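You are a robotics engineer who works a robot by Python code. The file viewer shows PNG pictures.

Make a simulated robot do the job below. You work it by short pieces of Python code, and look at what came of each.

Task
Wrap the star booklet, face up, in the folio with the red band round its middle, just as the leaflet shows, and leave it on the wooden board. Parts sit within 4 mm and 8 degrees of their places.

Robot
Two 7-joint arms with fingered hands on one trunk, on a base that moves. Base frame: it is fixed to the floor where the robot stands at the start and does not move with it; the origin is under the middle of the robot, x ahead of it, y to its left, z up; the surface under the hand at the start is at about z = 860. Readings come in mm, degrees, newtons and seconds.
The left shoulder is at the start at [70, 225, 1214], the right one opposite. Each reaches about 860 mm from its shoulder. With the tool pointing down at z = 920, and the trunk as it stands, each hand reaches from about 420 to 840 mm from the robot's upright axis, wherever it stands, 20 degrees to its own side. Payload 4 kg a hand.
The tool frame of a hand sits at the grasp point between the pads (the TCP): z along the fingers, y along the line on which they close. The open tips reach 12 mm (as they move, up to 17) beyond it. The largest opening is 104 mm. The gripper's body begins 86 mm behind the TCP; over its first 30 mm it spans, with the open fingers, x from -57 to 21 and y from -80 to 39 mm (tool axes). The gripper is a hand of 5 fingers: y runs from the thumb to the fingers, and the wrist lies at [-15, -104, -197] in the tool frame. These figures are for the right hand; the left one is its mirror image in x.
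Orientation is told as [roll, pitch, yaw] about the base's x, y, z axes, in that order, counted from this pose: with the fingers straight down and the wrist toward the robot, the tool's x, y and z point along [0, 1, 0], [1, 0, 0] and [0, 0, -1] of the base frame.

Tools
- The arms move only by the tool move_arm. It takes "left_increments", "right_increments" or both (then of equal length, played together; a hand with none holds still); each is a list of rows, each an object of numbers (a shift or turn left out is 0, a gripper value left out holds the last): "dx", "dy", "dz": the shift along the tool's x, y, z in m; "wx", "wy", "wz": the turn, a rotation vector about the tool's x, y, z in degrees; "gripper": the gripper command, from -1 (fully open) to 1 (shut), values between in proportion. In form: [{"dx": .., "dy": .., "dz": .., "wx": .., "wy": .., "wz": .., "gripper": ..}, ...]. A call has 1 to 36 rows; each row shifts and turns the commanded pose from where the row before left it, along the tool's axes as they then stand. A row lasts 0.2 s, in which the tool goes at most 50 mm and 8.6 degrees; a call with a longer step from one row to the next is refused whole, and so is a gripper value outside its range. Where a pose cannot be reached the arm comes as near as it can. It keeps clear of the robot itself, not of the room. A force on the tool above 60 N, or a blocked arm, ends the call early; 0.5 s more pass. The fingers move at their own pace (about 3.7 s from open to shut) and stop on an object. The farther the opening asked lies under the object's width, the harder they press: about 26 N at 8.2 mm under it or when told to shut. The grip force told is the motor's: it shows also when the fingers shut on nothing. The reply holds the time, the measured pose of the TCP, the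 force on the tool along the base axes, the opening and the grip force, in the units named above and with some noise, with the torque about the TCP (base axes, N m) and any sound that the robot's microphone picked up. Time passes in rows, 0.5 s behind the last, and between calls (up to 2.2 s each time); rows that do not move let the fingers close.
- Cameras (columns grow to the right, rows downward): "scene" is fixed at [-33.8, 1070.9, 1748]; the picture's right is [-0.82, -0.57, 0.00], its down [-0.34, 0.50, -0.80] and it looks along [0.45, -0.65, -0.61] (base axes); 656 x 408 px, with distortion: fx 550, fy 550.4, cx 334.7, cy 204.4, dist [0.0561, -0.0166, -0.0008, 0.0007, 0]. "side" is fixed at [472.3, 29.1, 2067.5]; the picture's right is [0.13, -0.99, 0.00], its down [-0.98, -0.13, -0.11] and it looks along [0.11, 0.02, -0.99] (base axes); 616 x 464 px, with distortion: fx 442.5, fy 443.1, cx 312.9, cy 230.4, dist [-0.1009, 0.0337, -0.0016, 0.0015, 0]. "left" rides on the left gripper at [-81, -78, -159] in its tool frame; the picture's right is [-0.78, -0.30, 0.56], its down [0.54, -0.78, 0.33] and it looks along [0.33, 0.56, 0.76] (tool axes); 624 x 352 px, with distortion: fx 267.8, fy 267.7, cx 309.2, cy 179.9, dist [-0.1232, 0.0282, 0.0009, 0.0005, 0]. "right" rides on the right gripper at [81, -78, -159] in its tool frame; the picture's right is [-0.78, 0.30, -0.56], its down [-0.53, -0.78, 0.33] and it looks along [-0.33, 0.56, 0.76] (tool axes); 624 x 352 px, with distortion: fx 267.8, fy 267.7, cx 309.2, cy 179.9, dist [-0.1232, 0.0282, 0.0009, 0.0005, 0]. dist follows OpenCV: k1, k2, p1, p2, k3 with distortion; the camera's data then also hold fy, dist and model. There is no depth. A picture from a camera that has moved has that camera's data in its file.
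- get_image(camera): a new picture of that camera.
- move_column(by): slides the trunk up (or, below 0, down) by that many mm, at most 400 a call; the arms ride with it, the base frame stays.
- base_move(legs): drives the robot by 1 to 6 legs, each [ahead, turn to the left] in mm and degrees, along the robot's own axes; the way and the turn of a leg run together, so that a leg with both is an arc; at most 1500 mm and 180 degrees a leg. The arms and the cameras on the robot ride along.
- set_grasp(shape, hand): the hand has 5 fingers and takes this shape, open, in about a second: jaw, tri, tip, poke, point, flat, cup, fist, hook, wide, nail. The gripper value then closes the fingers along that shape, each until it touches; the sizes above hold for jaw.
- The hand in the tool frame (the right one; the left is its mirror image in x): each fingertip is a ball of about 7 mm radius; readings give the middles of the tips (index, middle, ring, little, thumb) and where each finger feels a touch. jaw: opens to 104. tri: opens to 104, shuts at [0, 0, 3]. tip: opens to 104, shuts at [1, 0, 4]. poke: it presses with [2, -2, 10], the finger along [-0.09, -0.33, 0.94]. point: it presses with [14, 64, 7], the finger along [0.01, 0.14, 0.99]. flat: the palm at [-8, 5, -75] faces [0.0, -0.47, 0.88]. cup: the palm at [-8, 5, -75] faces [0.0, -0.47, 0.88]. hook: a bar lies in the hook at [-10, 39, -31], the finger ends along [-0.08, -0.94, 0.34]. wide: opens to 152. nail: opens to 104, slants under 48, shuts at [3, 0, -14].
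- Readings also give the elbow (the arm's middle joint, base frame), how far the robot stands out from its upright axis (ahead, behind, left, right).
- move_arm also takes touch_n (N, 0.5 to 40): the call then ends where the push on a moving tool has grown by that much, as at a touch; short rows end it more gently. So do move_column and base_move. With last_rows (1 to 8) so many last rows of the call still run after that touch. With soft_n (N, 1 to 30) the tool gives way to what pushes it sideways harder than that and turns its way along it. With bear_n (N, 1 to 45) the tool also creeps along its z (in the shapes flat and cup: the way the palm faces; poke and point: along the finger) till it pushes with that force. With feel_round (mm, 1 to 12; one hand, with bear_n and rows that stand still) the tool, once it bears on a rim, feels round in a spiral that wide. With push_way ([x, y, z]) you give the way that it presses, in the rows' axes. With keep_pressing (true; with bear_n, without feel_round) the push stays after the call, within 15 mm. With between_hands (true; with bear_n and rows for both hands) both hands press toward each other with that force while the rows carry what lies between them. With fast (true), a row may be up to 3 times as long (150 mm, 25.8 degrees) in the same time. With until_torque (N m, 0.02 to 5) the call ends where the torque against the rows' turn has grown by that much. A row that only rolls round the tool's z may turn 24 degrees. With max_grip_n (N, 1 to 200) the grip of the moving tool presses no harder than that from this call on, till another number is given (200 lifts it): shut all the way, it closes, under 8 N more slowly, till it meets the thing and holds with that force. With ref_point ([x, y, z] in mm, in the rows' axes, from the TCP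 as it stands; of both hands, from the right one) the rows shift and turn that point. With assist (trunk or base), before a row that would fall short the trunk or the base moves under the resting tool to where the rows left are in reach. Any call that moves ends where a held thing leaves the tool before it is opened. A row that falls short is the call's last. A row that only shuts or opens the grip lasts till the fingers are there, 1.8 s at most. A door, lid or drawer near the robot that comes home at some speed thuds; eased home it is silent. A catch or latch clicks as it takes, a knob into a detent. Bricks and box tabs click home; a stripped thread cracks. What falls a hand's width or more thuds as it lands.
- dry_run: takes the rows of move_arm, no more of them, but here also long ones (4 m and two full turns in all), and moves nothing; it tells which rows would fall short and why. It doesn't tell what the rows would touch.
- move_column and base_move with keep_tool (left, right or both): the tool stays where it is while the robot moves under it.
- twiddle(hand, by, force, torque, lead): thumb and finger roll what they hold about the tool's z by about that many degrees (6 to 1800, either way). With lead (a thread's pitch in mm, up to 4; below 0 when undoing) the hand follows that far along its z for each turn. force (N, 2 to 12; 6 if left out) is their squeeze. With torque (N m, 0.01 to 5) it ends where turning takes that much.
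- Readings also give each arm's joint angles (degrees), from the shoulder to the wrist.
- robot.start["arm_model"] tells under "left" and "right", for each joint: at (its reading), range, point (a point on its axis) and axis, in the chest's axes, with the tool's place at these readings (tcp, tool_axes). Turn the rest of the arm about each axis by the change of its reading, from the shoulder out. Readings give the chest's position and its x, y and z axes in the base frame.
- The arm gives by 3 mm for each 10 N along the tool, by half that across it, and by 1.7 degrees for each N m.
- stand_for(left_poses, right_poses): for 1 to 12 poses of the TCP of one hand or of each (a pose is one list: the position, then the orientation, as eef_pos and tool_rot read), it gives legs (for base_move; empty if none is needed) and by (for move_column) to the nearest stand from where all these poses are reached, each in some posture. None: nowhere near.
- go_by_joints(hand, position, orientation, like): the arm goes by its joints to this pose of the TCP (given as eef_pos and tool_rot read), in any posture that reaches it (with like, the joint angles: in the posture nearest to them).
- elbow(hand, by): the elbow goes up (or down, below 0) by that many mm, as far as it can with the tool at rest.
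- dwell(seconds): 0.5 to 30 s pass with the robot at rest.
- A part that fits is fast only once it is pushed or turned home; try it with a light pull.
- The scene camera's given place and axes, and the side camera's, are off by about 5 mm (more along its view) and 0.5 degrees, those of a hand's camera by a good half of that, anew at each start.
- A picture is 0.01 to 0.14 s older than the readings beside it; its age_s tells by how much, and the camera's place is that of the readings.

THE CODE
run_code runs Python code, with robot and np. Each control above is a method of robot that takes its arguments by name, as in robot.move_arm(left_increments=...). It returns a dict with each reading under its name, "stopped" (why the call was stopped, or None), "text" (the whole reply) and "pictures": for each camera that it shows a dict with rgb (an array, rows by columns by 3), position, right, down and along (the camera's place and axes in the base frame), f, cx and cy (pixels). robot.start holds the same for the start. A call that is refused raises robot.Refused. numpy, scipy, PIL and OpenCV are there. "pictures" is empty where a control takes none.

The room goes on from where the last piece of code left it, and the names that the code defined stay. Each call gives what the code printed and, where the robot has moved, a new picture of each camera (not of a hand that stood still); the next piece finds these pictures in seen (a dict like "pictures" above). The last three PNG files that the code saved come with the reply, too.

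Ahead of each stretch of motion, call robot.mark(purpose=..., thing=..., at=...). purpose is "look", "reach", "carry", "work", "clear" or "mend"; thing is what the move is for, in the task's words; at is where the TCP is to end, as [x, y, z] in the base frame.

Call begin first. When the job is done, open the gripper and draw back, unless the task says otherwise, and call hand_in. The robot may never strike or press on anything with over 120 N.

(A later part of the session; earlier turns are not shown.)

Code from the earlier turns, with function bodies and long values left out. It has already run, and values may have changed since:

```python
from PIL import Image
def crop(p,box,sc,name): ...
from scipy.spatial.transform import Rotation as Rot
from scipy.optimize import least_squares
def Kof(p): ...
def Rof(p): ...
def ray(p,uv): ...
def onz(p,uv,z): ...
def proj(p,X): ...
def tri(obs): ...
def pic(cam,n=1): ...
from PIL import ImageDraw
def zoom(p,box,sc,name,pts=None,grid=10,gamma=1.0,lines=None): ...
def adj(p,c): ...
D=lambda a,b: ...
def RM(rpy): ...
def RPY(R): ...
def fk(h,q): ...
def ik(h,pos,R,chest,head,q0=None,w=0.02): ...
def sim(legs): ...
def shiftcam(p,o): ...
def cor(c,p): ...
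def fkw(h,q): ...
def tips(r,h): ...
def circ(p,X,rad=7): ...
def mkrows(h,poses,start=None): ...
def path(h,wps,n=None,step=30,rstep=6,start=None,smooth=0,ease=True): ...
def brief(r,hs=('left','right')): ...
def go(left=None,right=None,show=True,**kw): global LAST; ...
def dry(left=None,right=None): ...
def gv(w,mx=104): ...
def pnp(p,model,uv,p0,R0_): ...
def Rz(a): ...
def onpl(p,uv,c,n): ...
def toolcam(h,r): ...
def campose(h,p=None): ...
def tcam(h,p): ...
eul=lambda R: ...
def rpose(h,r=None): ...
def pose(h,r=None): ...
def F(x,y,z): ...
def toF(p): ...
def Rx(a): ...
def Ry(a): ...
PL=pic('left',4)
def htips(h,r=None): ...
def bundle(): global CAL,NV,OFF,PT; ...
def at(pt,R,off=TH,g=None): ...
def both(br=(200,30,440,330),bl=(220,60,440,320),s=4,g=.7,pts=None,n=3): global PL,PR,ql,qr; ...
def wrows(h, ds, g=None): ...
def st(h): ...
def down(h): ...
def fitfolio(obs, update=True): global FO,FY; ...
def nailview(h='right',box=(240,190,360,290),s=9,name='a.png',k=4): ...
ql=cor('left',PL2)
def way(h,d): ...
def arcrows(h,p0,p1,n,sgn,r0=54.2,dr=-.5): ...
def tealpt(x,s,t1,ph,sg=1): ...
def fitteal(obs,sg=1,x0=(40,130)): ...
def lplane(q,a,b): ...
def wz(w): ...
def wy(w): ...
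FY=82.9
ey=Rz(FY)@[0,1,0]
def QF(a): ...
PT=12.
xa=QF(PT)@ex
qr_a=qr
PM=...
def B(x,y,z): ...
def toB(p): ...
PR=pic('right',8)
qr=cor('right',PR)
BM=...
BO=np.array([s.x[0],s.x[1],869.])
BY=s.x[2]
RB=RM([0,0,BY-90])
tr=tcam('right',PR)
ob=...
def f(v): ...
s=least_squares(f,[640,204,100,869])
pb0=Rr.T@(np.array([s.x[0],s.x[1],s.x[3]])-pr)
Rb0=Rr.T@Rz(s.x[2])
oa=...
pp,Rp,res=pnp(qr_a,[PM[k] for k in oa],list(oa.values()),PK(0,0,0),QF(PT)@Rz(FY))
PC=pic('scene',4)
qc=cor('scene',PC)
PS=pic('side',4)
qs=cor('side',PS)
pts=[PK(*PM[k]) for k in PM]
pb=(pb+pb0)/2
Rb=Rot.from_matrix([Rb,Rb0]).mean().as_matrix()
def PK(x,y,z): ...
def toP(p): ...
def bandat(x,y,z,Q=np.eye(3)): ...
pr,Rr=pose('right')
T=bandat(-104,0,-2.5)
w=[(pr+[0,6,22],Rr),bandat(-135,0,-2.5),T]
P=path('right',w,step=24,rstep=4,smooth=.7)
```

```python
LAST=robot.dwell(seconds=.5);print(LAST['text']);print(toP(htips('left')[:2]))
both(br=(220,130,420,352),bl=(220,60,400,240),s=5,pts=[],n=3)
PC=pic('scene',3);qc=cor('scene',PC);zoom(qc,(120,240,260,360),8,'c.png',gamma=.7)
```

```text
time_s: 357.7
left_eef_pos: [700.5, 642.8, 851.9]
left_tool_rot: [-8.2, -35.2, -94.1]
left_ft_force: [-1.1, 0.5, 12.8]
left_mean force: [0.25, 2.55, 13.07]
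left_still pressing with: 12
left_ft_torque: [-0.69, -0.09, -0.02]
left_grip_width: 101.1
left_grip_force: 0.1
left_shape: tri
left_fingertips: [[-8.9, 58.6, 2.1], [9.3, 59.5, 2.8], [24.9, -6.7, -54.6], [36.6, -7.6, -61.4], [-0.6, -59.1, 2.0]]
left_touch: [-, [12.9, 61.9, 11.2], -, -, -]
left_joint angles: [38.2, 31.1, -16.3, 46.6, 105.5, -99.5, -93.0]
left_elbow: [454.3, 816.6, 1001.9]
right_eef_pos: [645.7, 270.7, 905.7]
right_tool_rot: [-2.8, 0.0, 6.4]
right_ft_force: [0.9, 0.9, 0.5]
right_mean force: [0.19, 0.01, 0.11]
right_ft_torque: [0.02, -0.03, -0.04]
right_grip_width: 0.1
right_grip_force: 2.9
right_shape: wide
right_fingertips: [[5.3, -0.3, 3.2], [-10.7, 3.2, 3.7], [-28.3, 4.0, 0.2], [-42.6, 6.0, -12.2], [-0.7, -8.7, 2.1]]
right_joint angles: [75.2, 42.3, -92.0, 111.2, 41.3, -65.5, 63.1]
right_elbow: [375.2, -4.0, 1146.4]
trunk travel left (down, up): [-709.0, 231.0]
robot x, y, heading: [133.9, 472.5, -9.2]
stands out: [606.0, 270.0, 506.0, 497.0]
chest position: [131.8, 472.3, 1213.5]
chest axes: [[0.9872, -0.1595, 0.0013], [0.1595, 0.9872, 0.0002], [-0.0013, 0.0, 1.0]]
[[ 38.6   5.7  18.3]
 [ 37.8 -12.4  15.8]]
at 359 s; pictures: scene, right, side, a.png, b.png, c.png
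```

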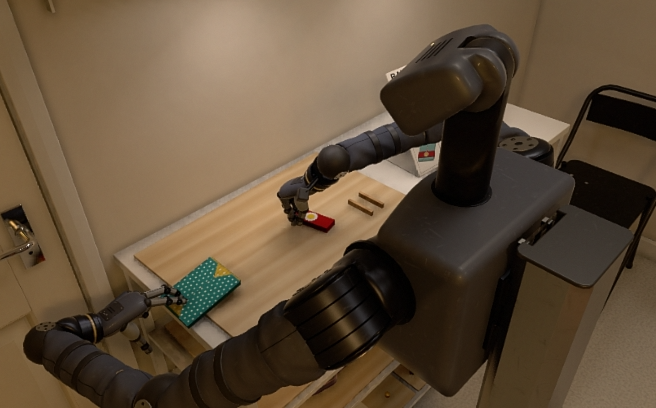

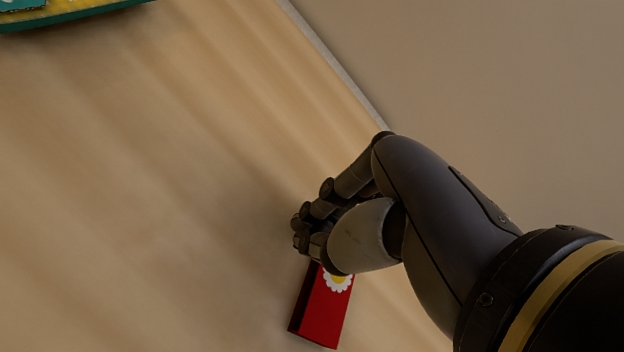

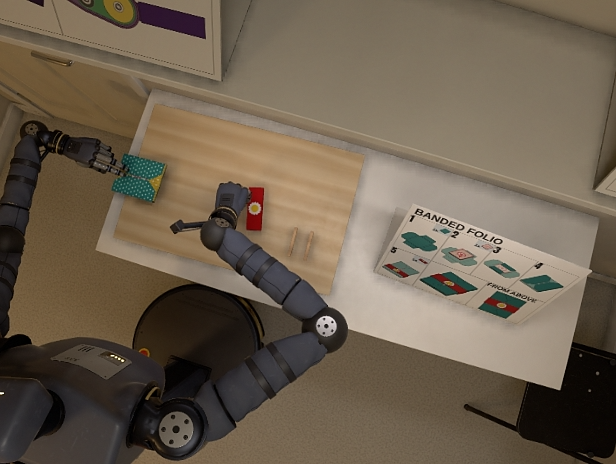

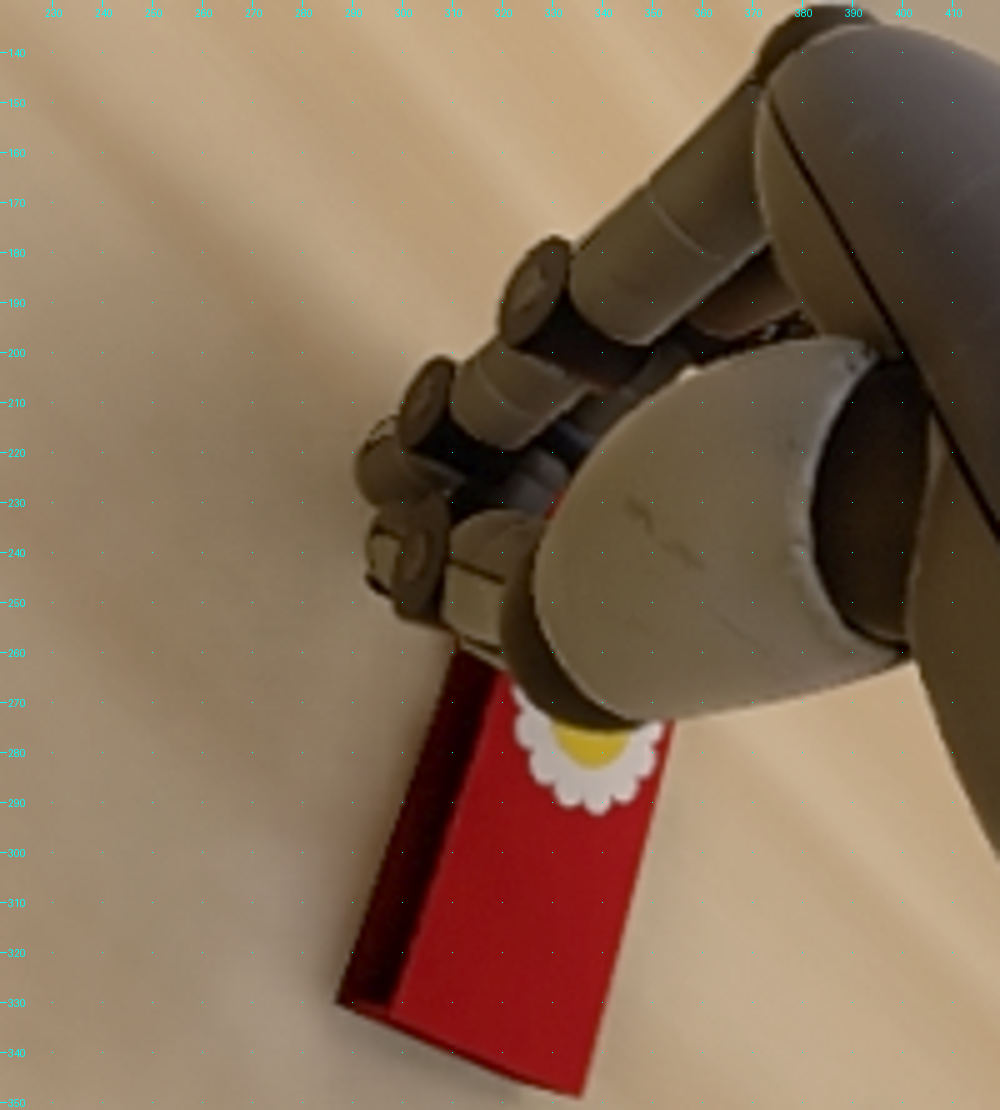

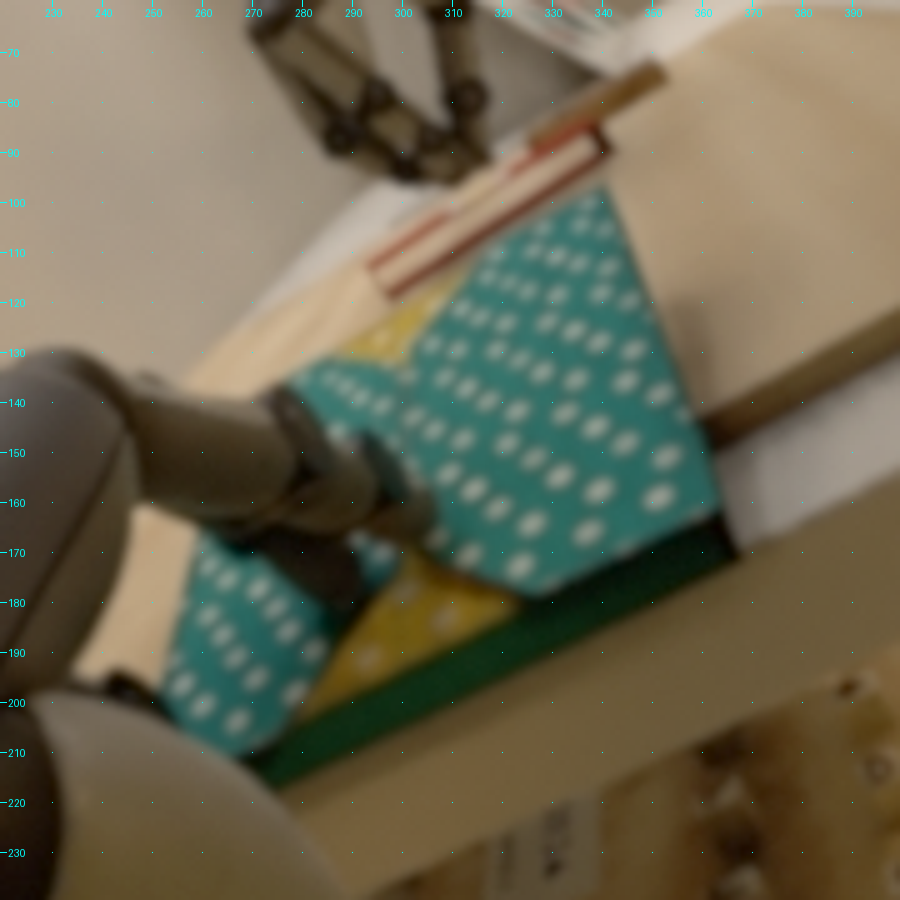

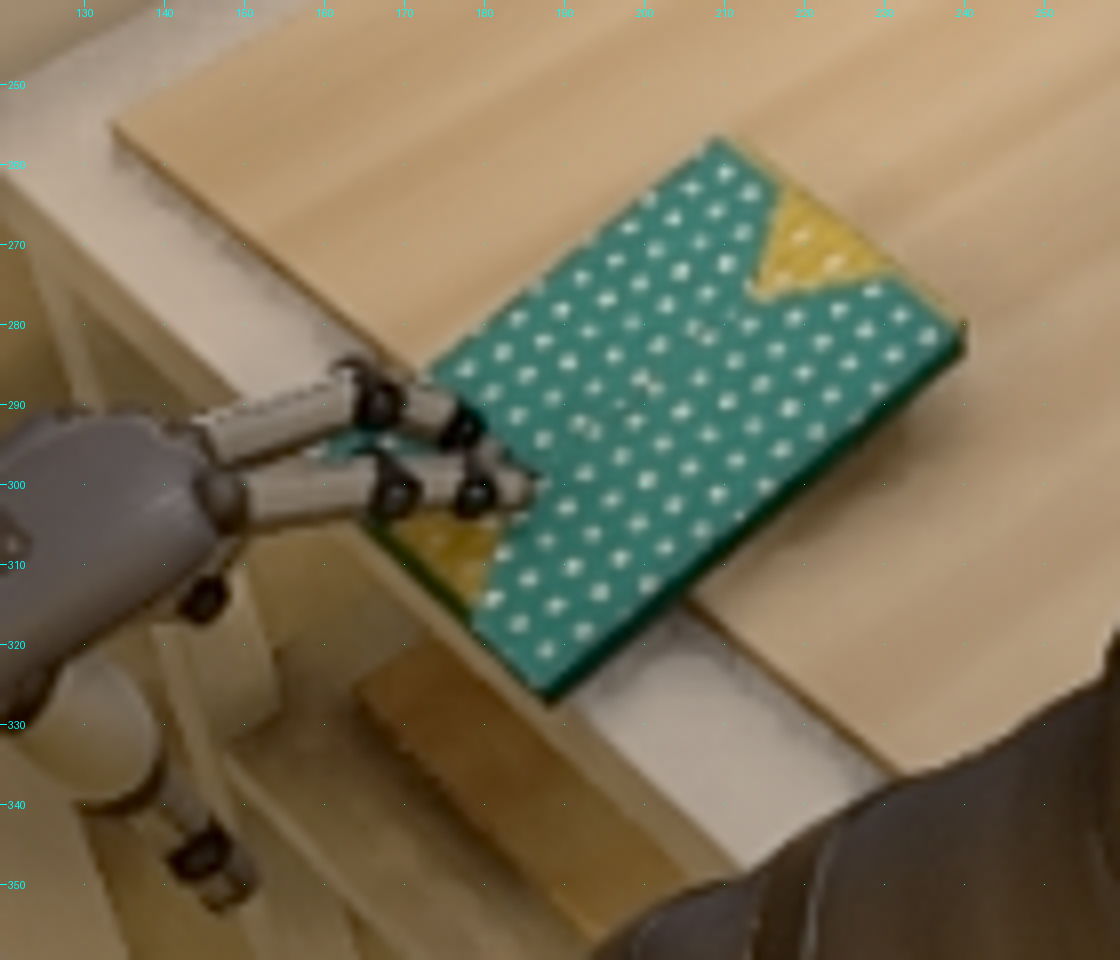

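```python
ob={'fNb':(286.5,330),'fNt':(297,333.5),'bNt':(335.7,349),'fFt':(338,204.3),'fFb':(327.5,208.5)}
def f(v): return np.r_[(proj(qr,np.array([np.array([v[0],v[1],v[3]])+Rz(v[2])@np.array(BM[k]) for k in ob]))-np.array(list(ob.values()))).ravel(),(v[3]-868)/1.5]
s=least_squares(f,[640,204,100,869]);print(s.x,np.abs(s.fun).max())
BO=np.array([s.x[0],s.x[1],s.x[3]]);BY=s.x[2];RB=RM([0,0,BY-90])@Rx(-1.5)
# left: roll back about the middle fingertip
pl,Rl=pose('left');MDN=np.array(LAST['left_fingertips'][1]);mb=pl+Rl@MDN
PLl=[at(mb+0.35*k*ey,Rot.from_rotvec(xa*np.radians(-2.0*k)).as_matrix()@Rl,MDN)[:2] for k in range(1,5)]
robot.mark(purpose='mend',thing='both long flaps of the folio',at=PLl[-1][0].tolist())
r=go(left=mkrows('left',PLl,start=(pl,Rl))+[{'dx':0.}],bear_n=12,push_way=way('left',[-.15,0,-1]),keep_pressing=True,show=['left'])
print(toP(htips('left')[:2]))
g=gv(130,152)
P=path('right',[(B(14,0,36),RB,g),(B(9.5,0,28),RB,g)],n=14,smooth=.3)
robot.mark(purpose='mend',thing='red band',at=B(9.5,0,8).tolist())
r=go(right=P,show=['right'])
both(br=(200,100,420,350),bl=(220,60,400,240),s=4.5,pts=[],n=4)
```

```text
[645.4 214.   95.3 868.4] 0.5844864699955679
t 363.4 stopped None
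   left_eef_pos: [703.6, 640.5, 852.6]
   left_tool_rot: [1.3, -35.0, -97.8]
   left_ft_force: [0.2, 1.4, 12.0]
   left_still pressing with: 12
   left_grip_width: 101.2
   left_grip_force: 0.1
   left_fingertips: [[-8.9, 58.6, 2.1], [10.4, 58.0, 3.7], [24.9, -6.7, -54.6], [36.6, -7.6, -61.4], [-0.6, -59.1, 2.0]]
   left_touch: [-, [11.4, 60.1, 11.5], -, -, -]
   left_joint angles: [33.1, 32.4, -13.3, 54.6, 105.9, -95.0, -96.4]
   left joints allow a turn about the tool's z of: [80.0, -250.0]
[[ 38.1   8.4  17.9]
 [ 38.4 -10.9  16.5]]
t 367.1 stopped None
   right_eef_pos: [642.8, 224.2, 898.5]
   right_tool_rot: [0.1, -1.5, 5.4]
   right_ft_force: [-0.3, -0.4, -0.2]
   right_grip_width: 129.1
   right_grip_force: 0.1
   right_fingertips: [[6.6, 71.9, -4.5], [-11.4, 72.1, -3.8], [-28.3, 73.3, -7.9], [-43.3, 67.2, -26.7], [0.8, -72.6, -6.0]]
   right_joint angles: [72.6, 50.6, -90.9, 111.7, 41.3, -57.6, 60.0]
   right joints allow a turn about the tool's z of: [130.0, -200.0]
at 368 s; pictures: scene, right, left, side, a.png, b.png
```

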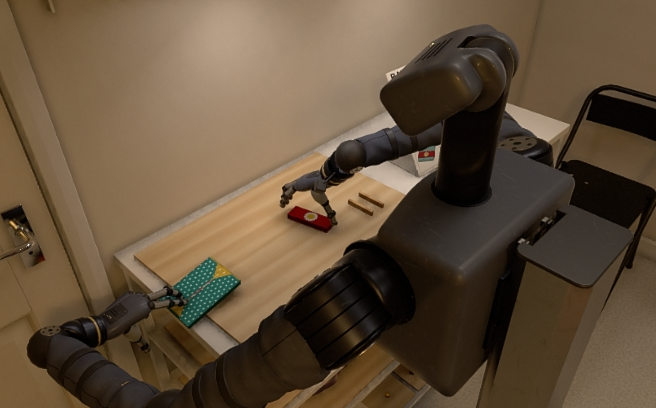

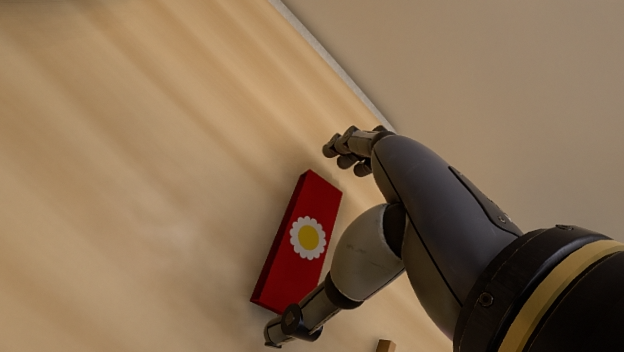

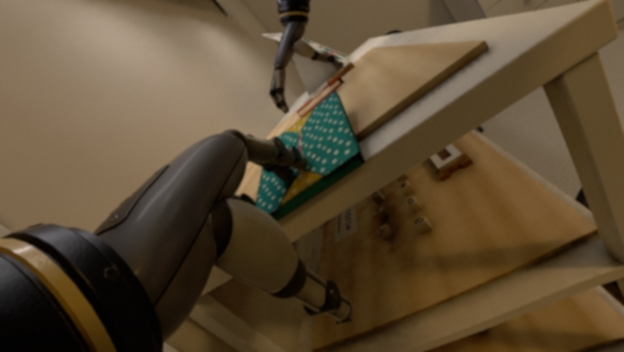

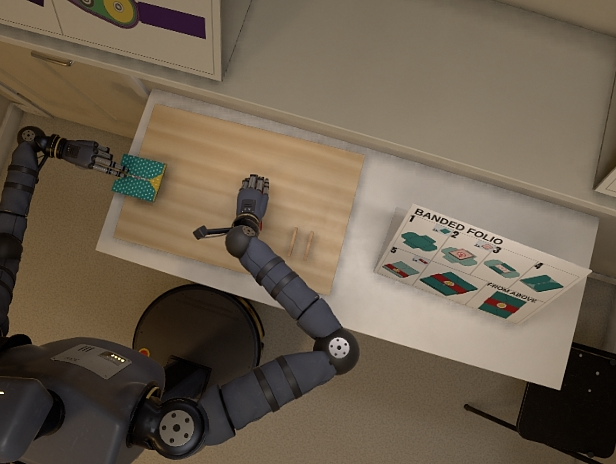

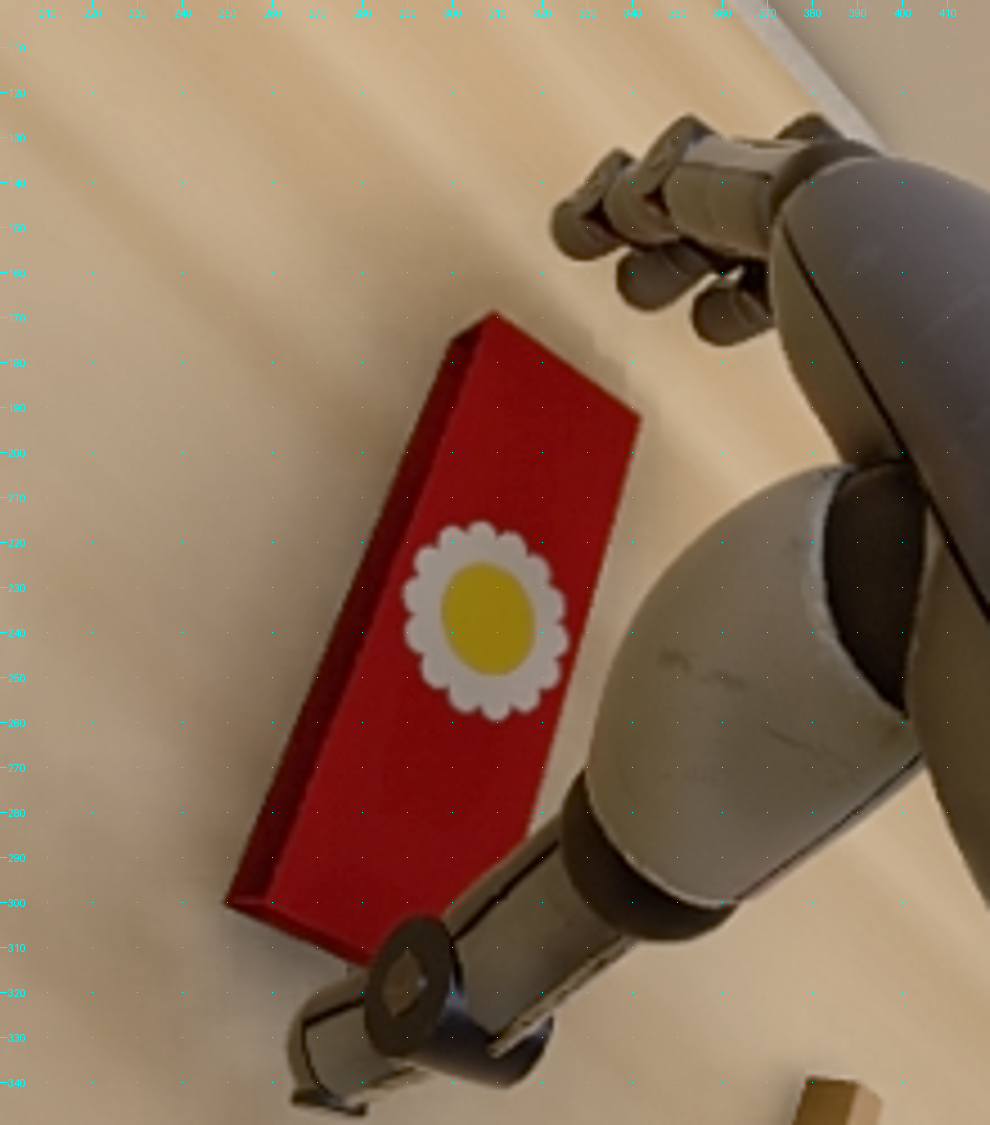

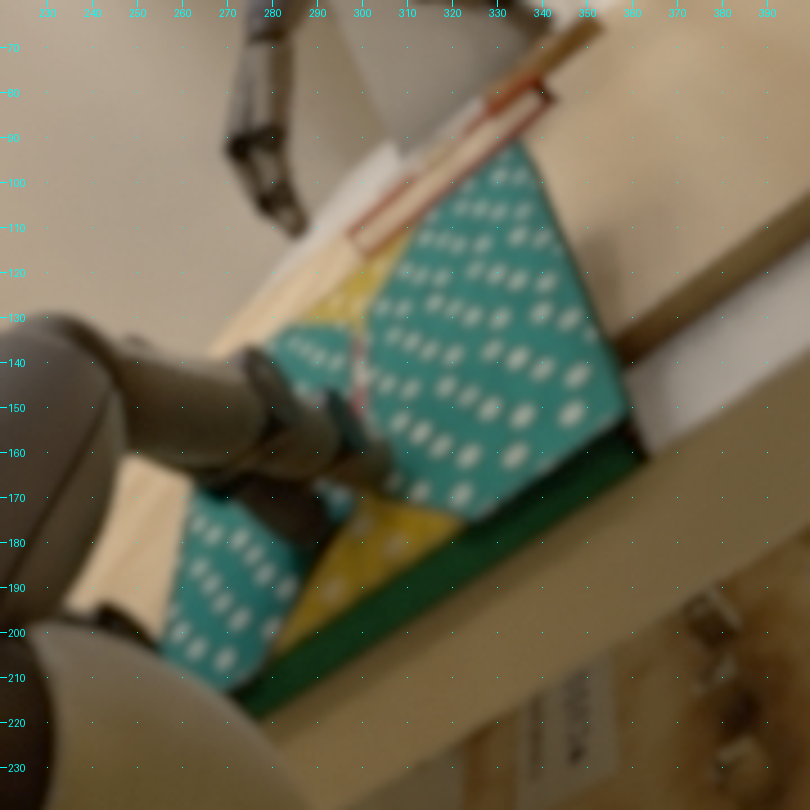

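```python
ob={'fFt':(309.3,168.3),'bFt':(342,191.5),'fFb':(300,175),'fNb':(249.3,300.5),'fNt':(258.5,300.5),'seal':(307.7,237)}
def f(v): return (proj(qr,np.array([np.array([v[0],v[1],v[3]])+Rz(v[2])@np.array(BM[k]) for k in ob]))-np.array(list(ob.values()))).ravel()
s=least_squares(f,[640,204,100,869]);print(s.x,np.abs(s.fun).max())
BO=np.array([s.x[0],s.x[1],s.x[3]]);BY=s.x[2];RB=RM([0,0,BY-90])@Rx(-1.5)
pr,Rr=campose('right',PR);print(toB(pr))
g=gv(123,152)
r=go(right=mkrows('right',[(B(9,-.5,20),RB,g),(B(9,-.5,13),RB,g),(B(9,-.5,9.5),RB,g)],start=(pr,Rr)),show=False)
print(toB(htips('right')))
dn=pose('right')[1].T@[0,0,-1e-3]
mk=lambda a:dict(dx=float(dn[0]*a),dy=float(dn[1]*a),dz=float(dn[2]*a))
r=go(right=[mk(1.2)]*8,touch_n=2,show=['right']);print(toB(htips('right')),toB(pose('right')[0]),LAST['right_ft_torque'])
```

```text
[644.4 214.   95.2 870.2] 0.4468013832877773
[ 9.4 -0.1 27.6]
[[ 15.9 -70.7  12.4]
 [ -0.1 -69.3  12.3]
 [-18.  -70.2  16.1]
 [-33.3 -68.   35.8]
 [  9.5  67.7  10.5]]
t 374.2 stopped stopped in row 8 (right hand): the force on the tool changed by as much as was asked; the commanded pose now lies on the row's line, as far along as the tool got
   right_eef_pos: [644.5, 224.7, 873.9]
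   right_tool_rot: [-0.1, -1.4, 5.6]
   right_ft_force: [-0.5, 0.3, 0.6]
   right_grip_width: 123.7
   right_grip_force: 0.1
   right_fingertips: [[5.9, 69.2, -2.2], [-11.0, 68.9, -2.3], [-28.0, 68.7, -5.9], [-43.2, 67.0, -25.7], [0.0, -69.2, -3.8]]
   right_touch: [-, -, -, -, [0.3, -68.2, 2.6]]
   right_joint angles: [69.8, 49.7, -91.3, 109.5, 38.4, -55.6, 60.7]
   right joints allow a turn about the tool's z of: [130.0, -200.0]
   stopped in row 8 (right hand): the force on the tool changed by as much as was asked; the commanded pose now lies on the row's line, as far along as the tool got
[[ 15.4 -71.1   7.5]
 [ -1.5 -70.9   7.6]
 [-18.5 -70.6  11.2]
 [-33.7 -68.5  30.9]
 [  9.1  67.2   5.6]] [ 9.3 -2.   3.5] [-0.03, 0.05, -0.05]
at 374 s; pictures: scene, right, side
```

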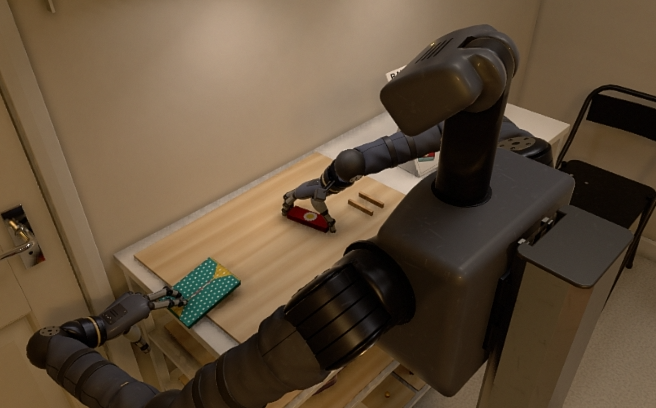

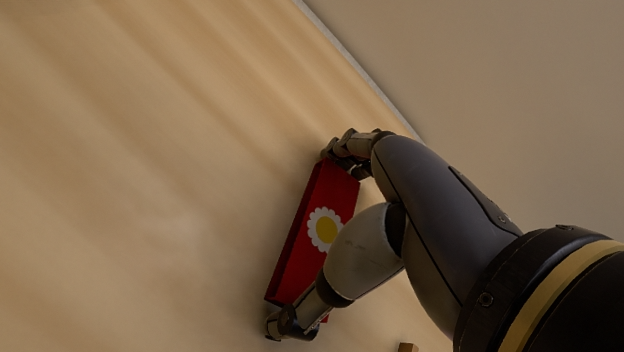

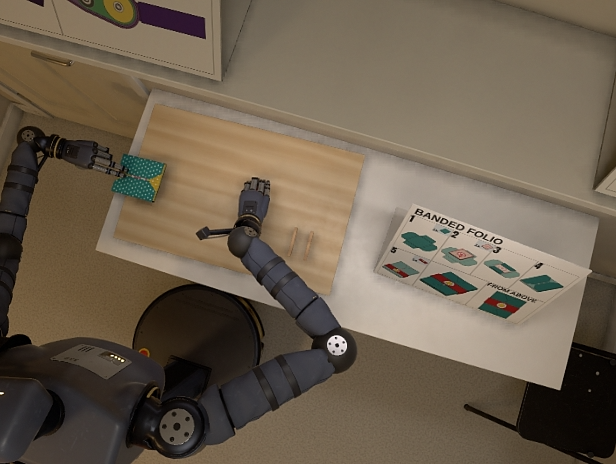

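```python
r=go(right=[mk(-2.5),{'gripper':gv(104,152)},{'dx':0.},{'dx':0.}],max_grip_n=9,show=['right'])
print(toB(htips('right')),toB(pose('right')[0]))
PR=pic('right',3);zoom(cor('right',PR),(230,130,390,345),5,'c.png',gamma=.7)
robot.mark(purpose='carry',thing='red band',at=T[0].tolist())
r=go(right=[mk(-1.5),mk(-2),mk(-3),mk(-4),{'dx':0.}],show=['right'])
both(br=(230,130,390,345),bl=(250,50,370,150),s=5,pts=[],n=5)
```

```text
t 375.9 stopped None
   right_eef_pos: [644.0, 223.7, 876.6]
   right_tool_rot: [0.0, -1.7, 5.4]
   right_ft_force: [0.1, 0.0, 3.4]
   right_mean force: [-0.81, -0.11, 3.95]
   right_grip_width: 112.6
   right_grip_force: 9.1
   right_fingertips: [[5.8, 65.2, 0.4], [-10.7, 62.7, 2.3], [-27.1, 62.0, -0.6], [-43.0, 55.7, -18.4], [1.5, -64.3, -1.1]]
   right_touch: [[6.6, 57.9, -6.4], [-10.9, 58.0, 0.9], [-27.0, 56.7, -3.3], -, [0.8, -58.0, -8.8]]
   right_joint angles: [69.9, 50.0, -91.1, 110.1, 38.4, -55.8, 60.7]
   right joints allow a turn about the tool's z of: [130.0, -200.0]
[[ 16.1 -63.8   7.5]
 [ -0.4 -61.4   5.5]
 [-16.8 -60.6   8.3]
 [-32.8 -53.9  25.9]
 [ 11.6  65.7   5.8]] [10.2  1.4  6.3]
t 378.2 stopped None
   right_eef_pos: [643.8, 223.7, 887.4]
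   right_tool_rot: [0.0, -1.5, 5.4]
   right_ft_force: [0.0, 0.0, 0.4]
   right_grip_width: 112.1
   right_grip_force: 8.7
   right_fingertips: [[6.4, 63.7, 0.2], [-10.6, 62.2, 2.5], [-26.9, 61.9, -0.5], [-43.0, 55.7, -18.4], [0.5, -65.5, -1.1]]
   right_touch: [[5.6, 57.3, -5.0], [-11.3, 56.9, 2.0], [-26.7, 57.5, -3.6], -, [-0.6, -58.4, -10.2]]
   right_joint angles: [70.9, 50.3, -90.5, 110.7, 39.9, -56.8, 60.0]
   right joints allow a turn about the tool's z of: [130.0, -200.0]
at 379 s; pictures: scene, right, side, c.png, a.png, b.png
```

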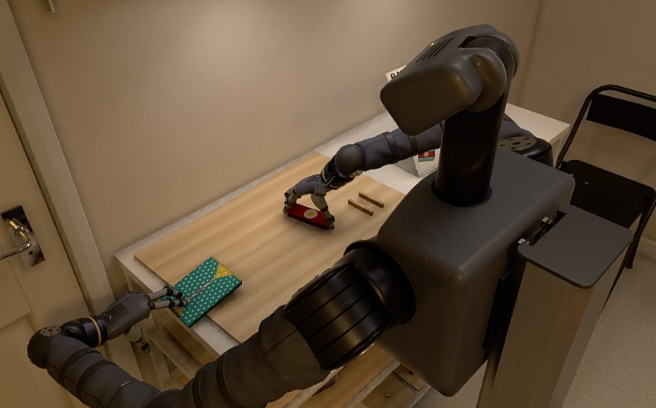

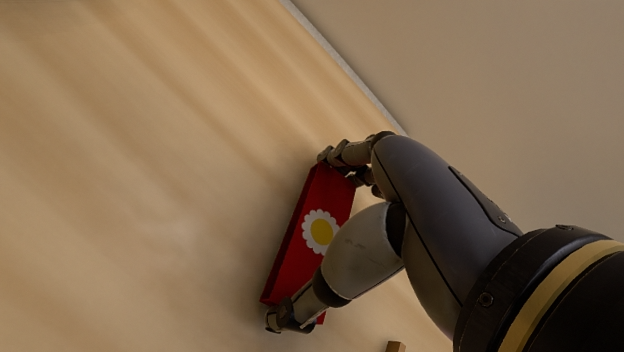

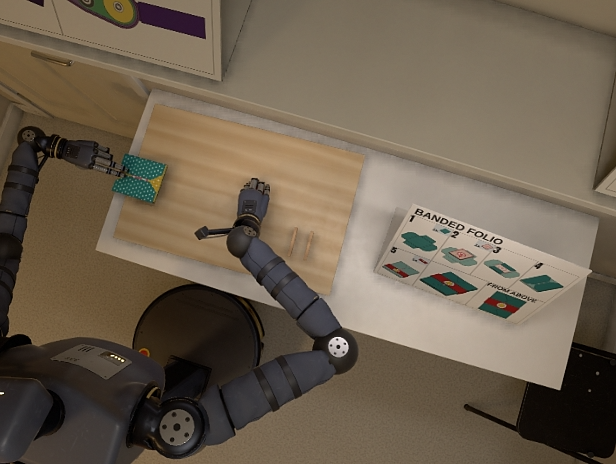

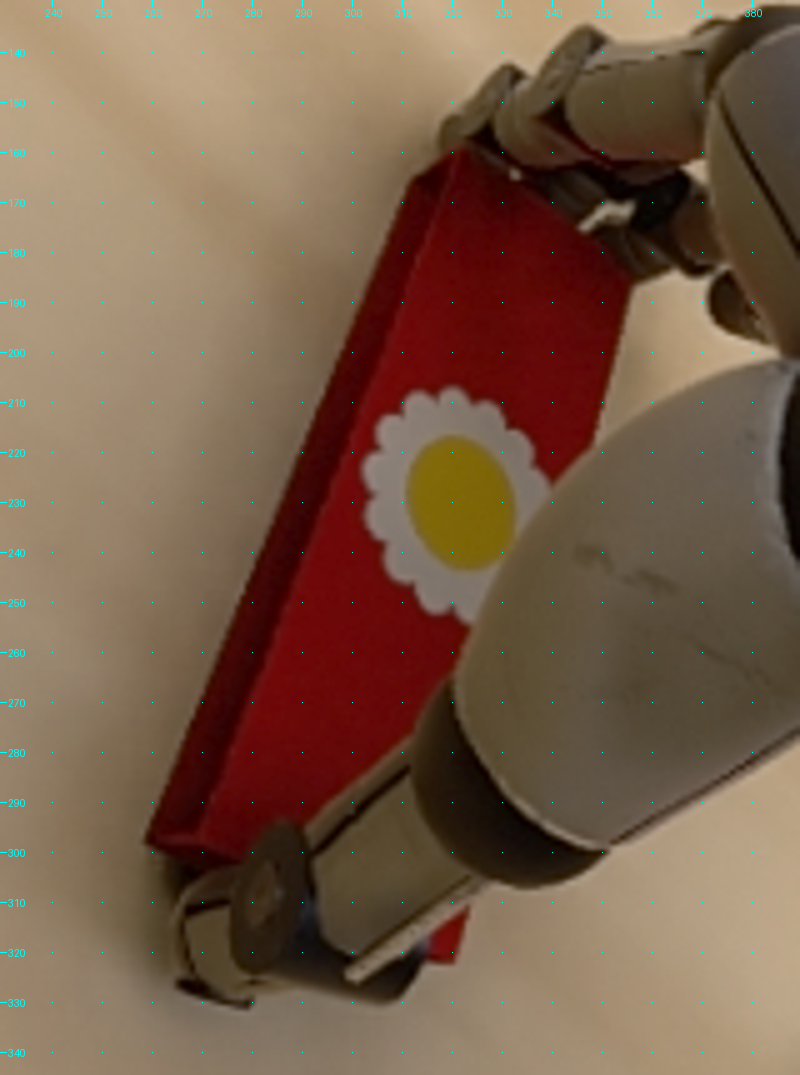

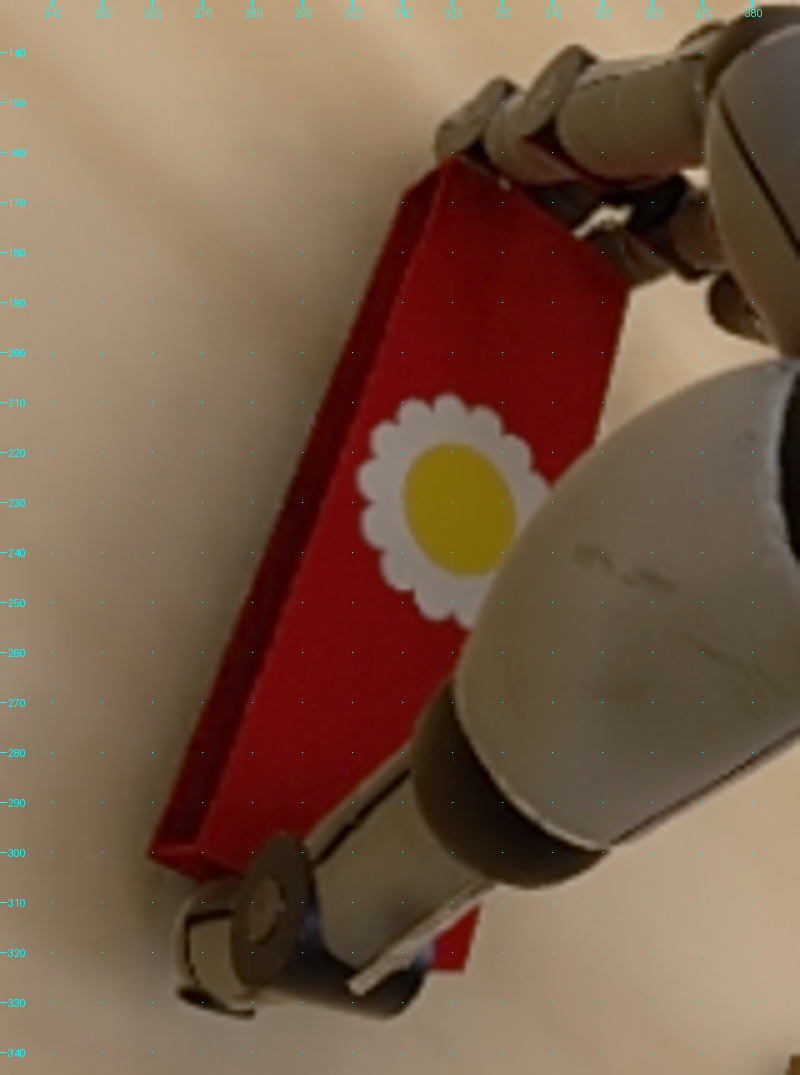

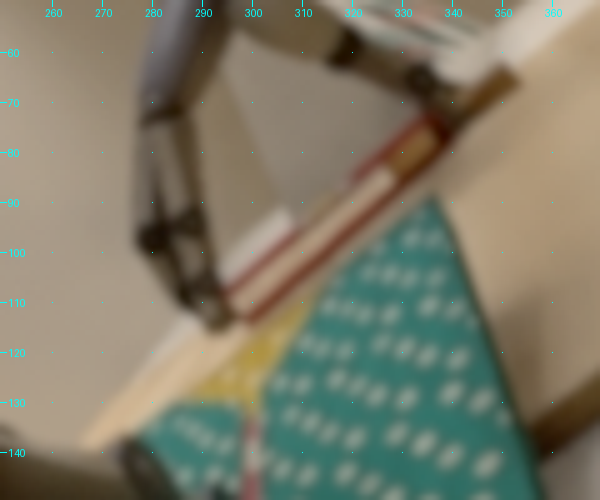

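```python
tr=tcam('right',PR)
ob={'fFt':(319.5,160.3),'bFt':(355.5,186),'fFb':(310,167.7),'fNb':(259,300.7),'fNt':(269,299.5),'bNt':(322.2,323.7),'seal':(321.3,231.3)}
pb,Rb,res=pnp(tr,[BM[k] for k in ob],list(ob.values()),pb,Rb);print('band in tool',pb,res,Rot.from_matrix(np.diag([1,-1,-1.])@Rb).as_rotvec(degrees=True))
pr,Rr=pose('right')
T=bandat(-104,1,-2.5)
P=path('right',[(pr+[0,25,12],Rr),bandat(-135,1,-2.5),T],step=22,rstep=4,smooth=.7);print(len(P))
r=go(right=P,show=['left','right'])
both(br=(200,60,380,335),bl=(240,60,380,180),s=4.6,pts=[],n=8)
zoom(ql,(255,65,365,165),10,'b.png',gamma=.7)
```

```text
band in tool [-8.2 -1.6  7.4] 0.42773996874007025 [ 3.3  2.3 -1.1]
11
t 382.1 stopped None
   left_eef_pos: [701.7, 642.3, 852.2]
   left_tool_rot: [0.9, -34.7, -97.7]
   left_ft_force: [0.6, 2.3, 12.2]
   left_still pressing with: 12
   left_grip_width: 100.9
   left_grip_force: 0.1
   left_fingertips: [[-8.0, 53.7, 4.1], [8.6, 57.4, 3.6], [24.9, -6.7, -54.6], [36.6, -7.6, -61.4], [-0.6, -59.1, 2.0]]
   left_touch: [[-9.3, 52.3, 7.7], [11.7, 59.6, 10.8], -, -, -]
   left_joint angles: [33.3, 32.5, -13.5, 54.4, 105.7, -95.2, -96.2]
   right_eef_pos: [677.3, 459.0, 899.2]
   right_tool_rot: [-9.7, -3.7, -6.9]
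   right_ft_force: [-0.3, 0.0, 0.4]
   right_grip_width: 112.8
   right_grip_force: 9.1
   right_fingertips: [[6.4, 63.7, 0.2], [-10.6, 62.2, 2.5], [-27.9, 60.6, 0.2], [-43.0, 55.7, -18.4], [1.1, -65.0, -0.7]]
   right_touch: [[6.2, 56.6, -6.1], [-11.5, 56.8, 2.3], [-27.6, 55.8, -3.8], -, [0.8, -58.7, -9.8]]
   right_joint angles: [72.4, 2.6, -92.2, 88.2, 31.1, -91.3, 82.1]
   right joints allow a turn about the tool's z of: [60.0, -150.0]
at 383 s; pictures: scene, right, side, a.png, b.png
```

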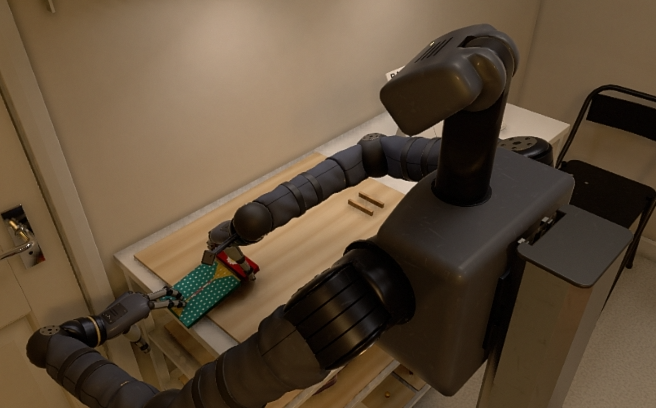

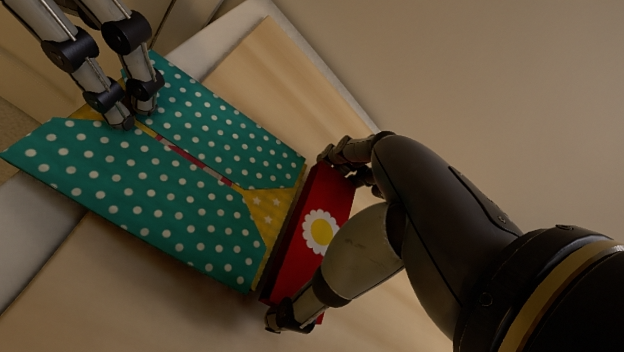

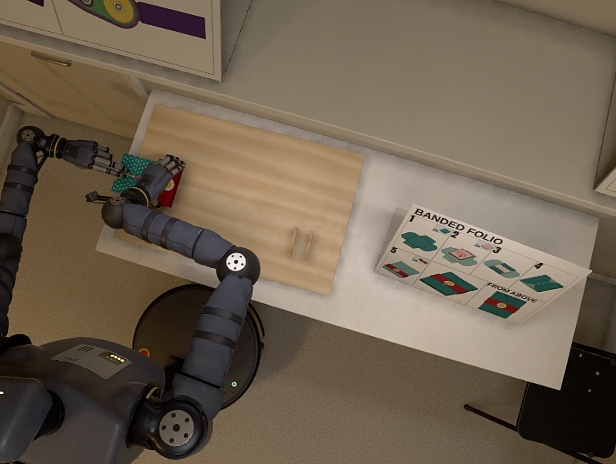

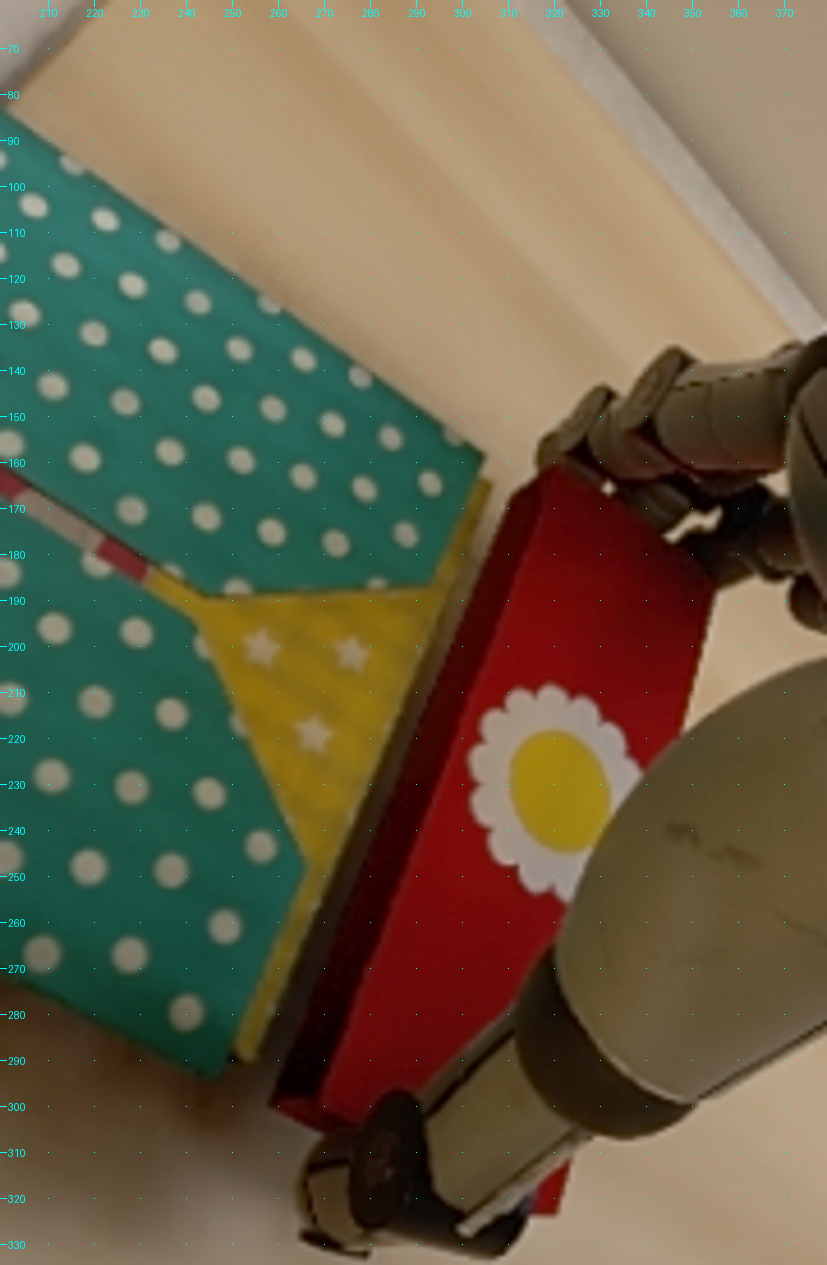

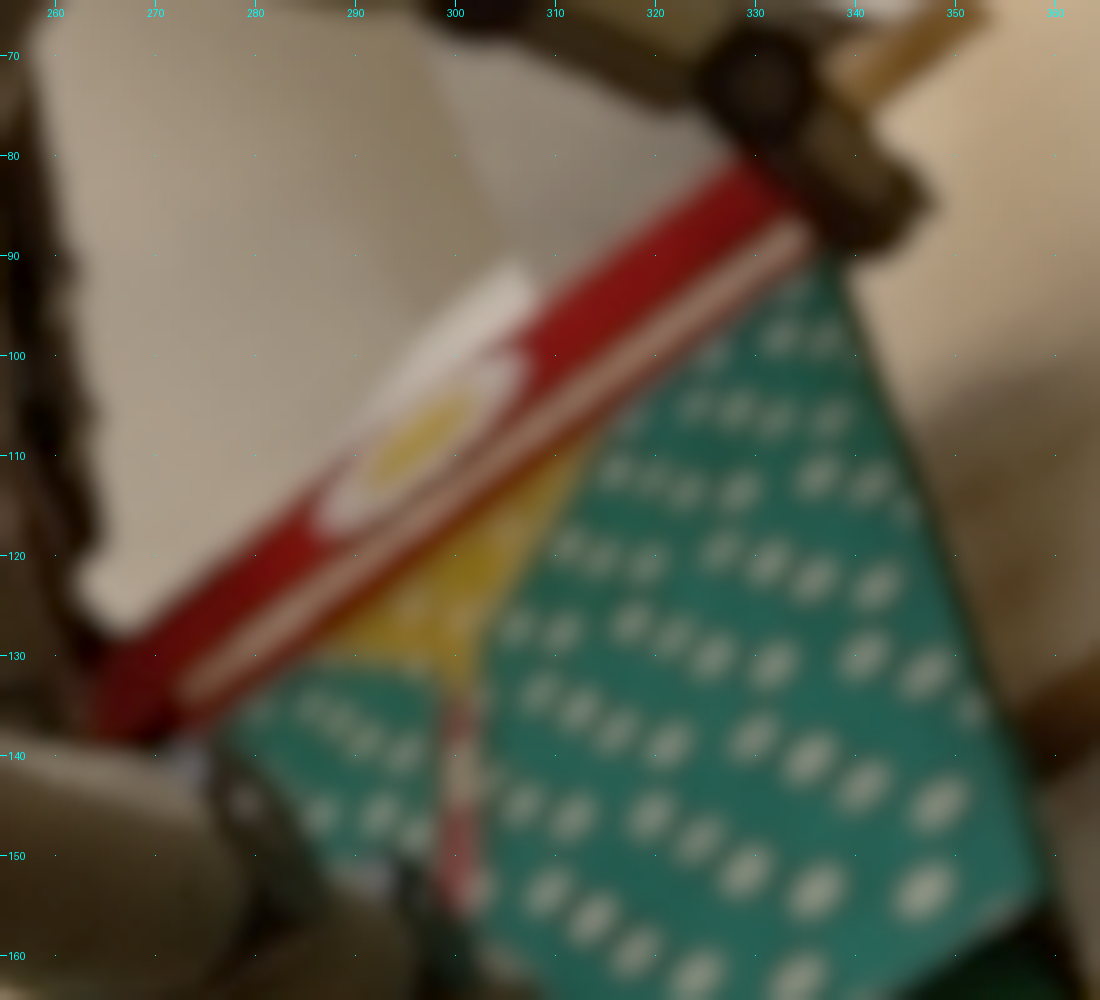

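```python
from scipy.ndimage import map_coordinates
def edgefit(img,a,b,w=2.5,it=3):
    a=np.array(a,float);b=np.array(b,float);im=img.astype(float)
    for _ in range(it):
        L=np.linalg.norm(b-a);t=(b-a)/L;n=np.array([-t[1],t[0]]);ss=np.linspace(0,L,max(6,int(L)));oo=np.linspace(-w,w,21)
        P=a+ss[:,None,None]*t+oo[None,:,None]*n
        V=np.stack([map_coordinates(im[...,c],[P[...,1],P[...,0]],order=1,mode='nearest') for c in range(3)],-1)
        c0=V[:,:3].mean(1);c1=V[:,-3:].mean(1);d=c1-c0;u=((V-c0[:,None])*d[:,None]).sum(-1)/((d*d).sum(-1)[:,None]+1e-6)
        off=w-np.trapezoid(np.clip(u,0,1),oo,axis=1) if hasattr(np,'trapezoid') else w-np.trapz(np.clip(u,0,1),oo,axis=1)
        s=least_squares(lambda v:v[0]+(v[1]-v[0])*ss/L-off,[0,0],loss='soft_l1',f_scale=.15)
        a=a+n*s.x[0];b=b+n*s.x[1]
    return a,b,np.median(np.abs(s.fun))
def showedges(q,E,box,sc,name):
    zoom(q,box,sc,name,gamma=.6);im=Image.open(name);d=ImageDraw.Draw(im)
    for e in E: d.line([((p[0]+.5-box[0])*sc,(p[1]+.5-box[1])*sc) for p in e[:2]],fill='lime')
    im.save(name)
ER={'far':((160,56),(301,155.5)),'near':((22,172),(243,291.5)),'endF':((304,160.5),(294,184.5)),'endN':((265,251),(249.5,288)),'chF':((290,186.8),(247,188.7)),'chN':((243,197),(264.5,245)),'seF':((165,140),(242,187)),'seN':((163,145),(239,192.5)),'endL':((4,152),(51,120)),
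 'bfar':((322,162),(353,184)),'bback':((355,189),(349,216)),'bfb':((309,170),(260,296)),'bft':((318.5,163),(270,296)),'bback2':((323.3,313),(321.5,322)),'bnear2':((316,323.3),(320,323.7))}
EL={'near':((339,95),(357,148)),'chN':((313,109),(303,127)),'chF':((286,130.5),(297,131.5)),'endN':((335,90.5),(317,105)),'bback':((270,126),(288,111)),'bback2':((309,95),(326,81)),'endL':((356,153),(329,173))}
er={k:edgefit(PR['rgb'],*v,w=1.8 if k in('endF','endN','bfb','seF','seN') else 2.5) for k,v in ER.items()}
el={k:edgefit(PL['rgb'],*v,w=2.5) for k,v in EL.items()}
for k,v in er.items(): print(k,v)
for k,v in el.items(): print('L',k,v)
showedges(qr,er.values(),(215,140,375,335),6.5,'a.png');showedges(ql,el.values(),(255,65,375,185),9,'b.png');showedges(qr,er.values(),(0,0,260,300),4,'c.png')
```

```text
far (array([160.5,  55.2]), array([301.3, 155. ]), np.float64(0.09332702109629692))
near (array([ 22.5, 171.1]), array([241.9, 293.5]), np.float64(0.2286511760777588))
endF (array([304.6, 160.7]), array([294. , 184.5]), np.float64(0.02963051898737161))
endN (array([265.1, 251. ]), array([249.6, 288.1]), np.float64(0.05185373077079829))
chF (array([290. , 187.2]), array([247. , 189.2]), np.float64(0.06175626617812335))
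chN (array([242.6, 197.2]), array([265.2, 244.7]), np.float64(0.1510899866541838))
seF (array([165.8, 138.8]), array([241.6, 187.6]), np.float64(0.20694368128859558))
seN (array([163.5, 144.2]), array([239. , 192.5]), np.float64(0.07074284662683283))
endL (array([  3.3, 151. ]), array([ 50.2, 118.9]), np.float64(0.15232910883918707))
bfar (array([322.9, 160.8]), array([353.5, 183.3]), np.float64(0.21378269268111694))
bback (array([355.3, 189.1]), array([348.6, 215.9]), np.float64(0.05044996634085213))
bfb (array([309.3, 170.1]), array([259.3, 295.7]), np.float64(0.15665507892350322))
bft (array([319.7, 163.5]), array([269.7, 295.9]), np.float64(0.09102982321338293))
bback2 (array([323.8, 313.1]), array([321.2, 321.9]), np.float64(0.040960632032453675))
bnear2 (array([315.9, 323.9]), array([320. , 323.9]), np.float64(0.028272202548234378))
L near (array([340.7,  94.4]), array([356.6, 148.1]), np.float64(0.2245595463545954))
L chN (array([314. , 109.6]), array([302.9, 127. ]), np.float64(0.13249263261926547))
L chF (array([286. , 130.2]), array([297. , 131.9]), np.float64(0.044075019976731744))
L endN (array([334.5,  89.9]), array([316.1, 103.9]), np.float64(0.11449125718625944))
L bback (array([269.9, 125.8]), array([287.7, 110.7]), np.float64(0.15047172374962545))
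L bback2 (array([309.,  95.]), array([326.4,  81.5]), np.float64(0.02037628280640691))
L endL (array([357.4, 154.9]), array([329.5, 173.7]), np.float64(0.1155260959388768))
at 383 s; pictures: a.png, b.png, c.png
```

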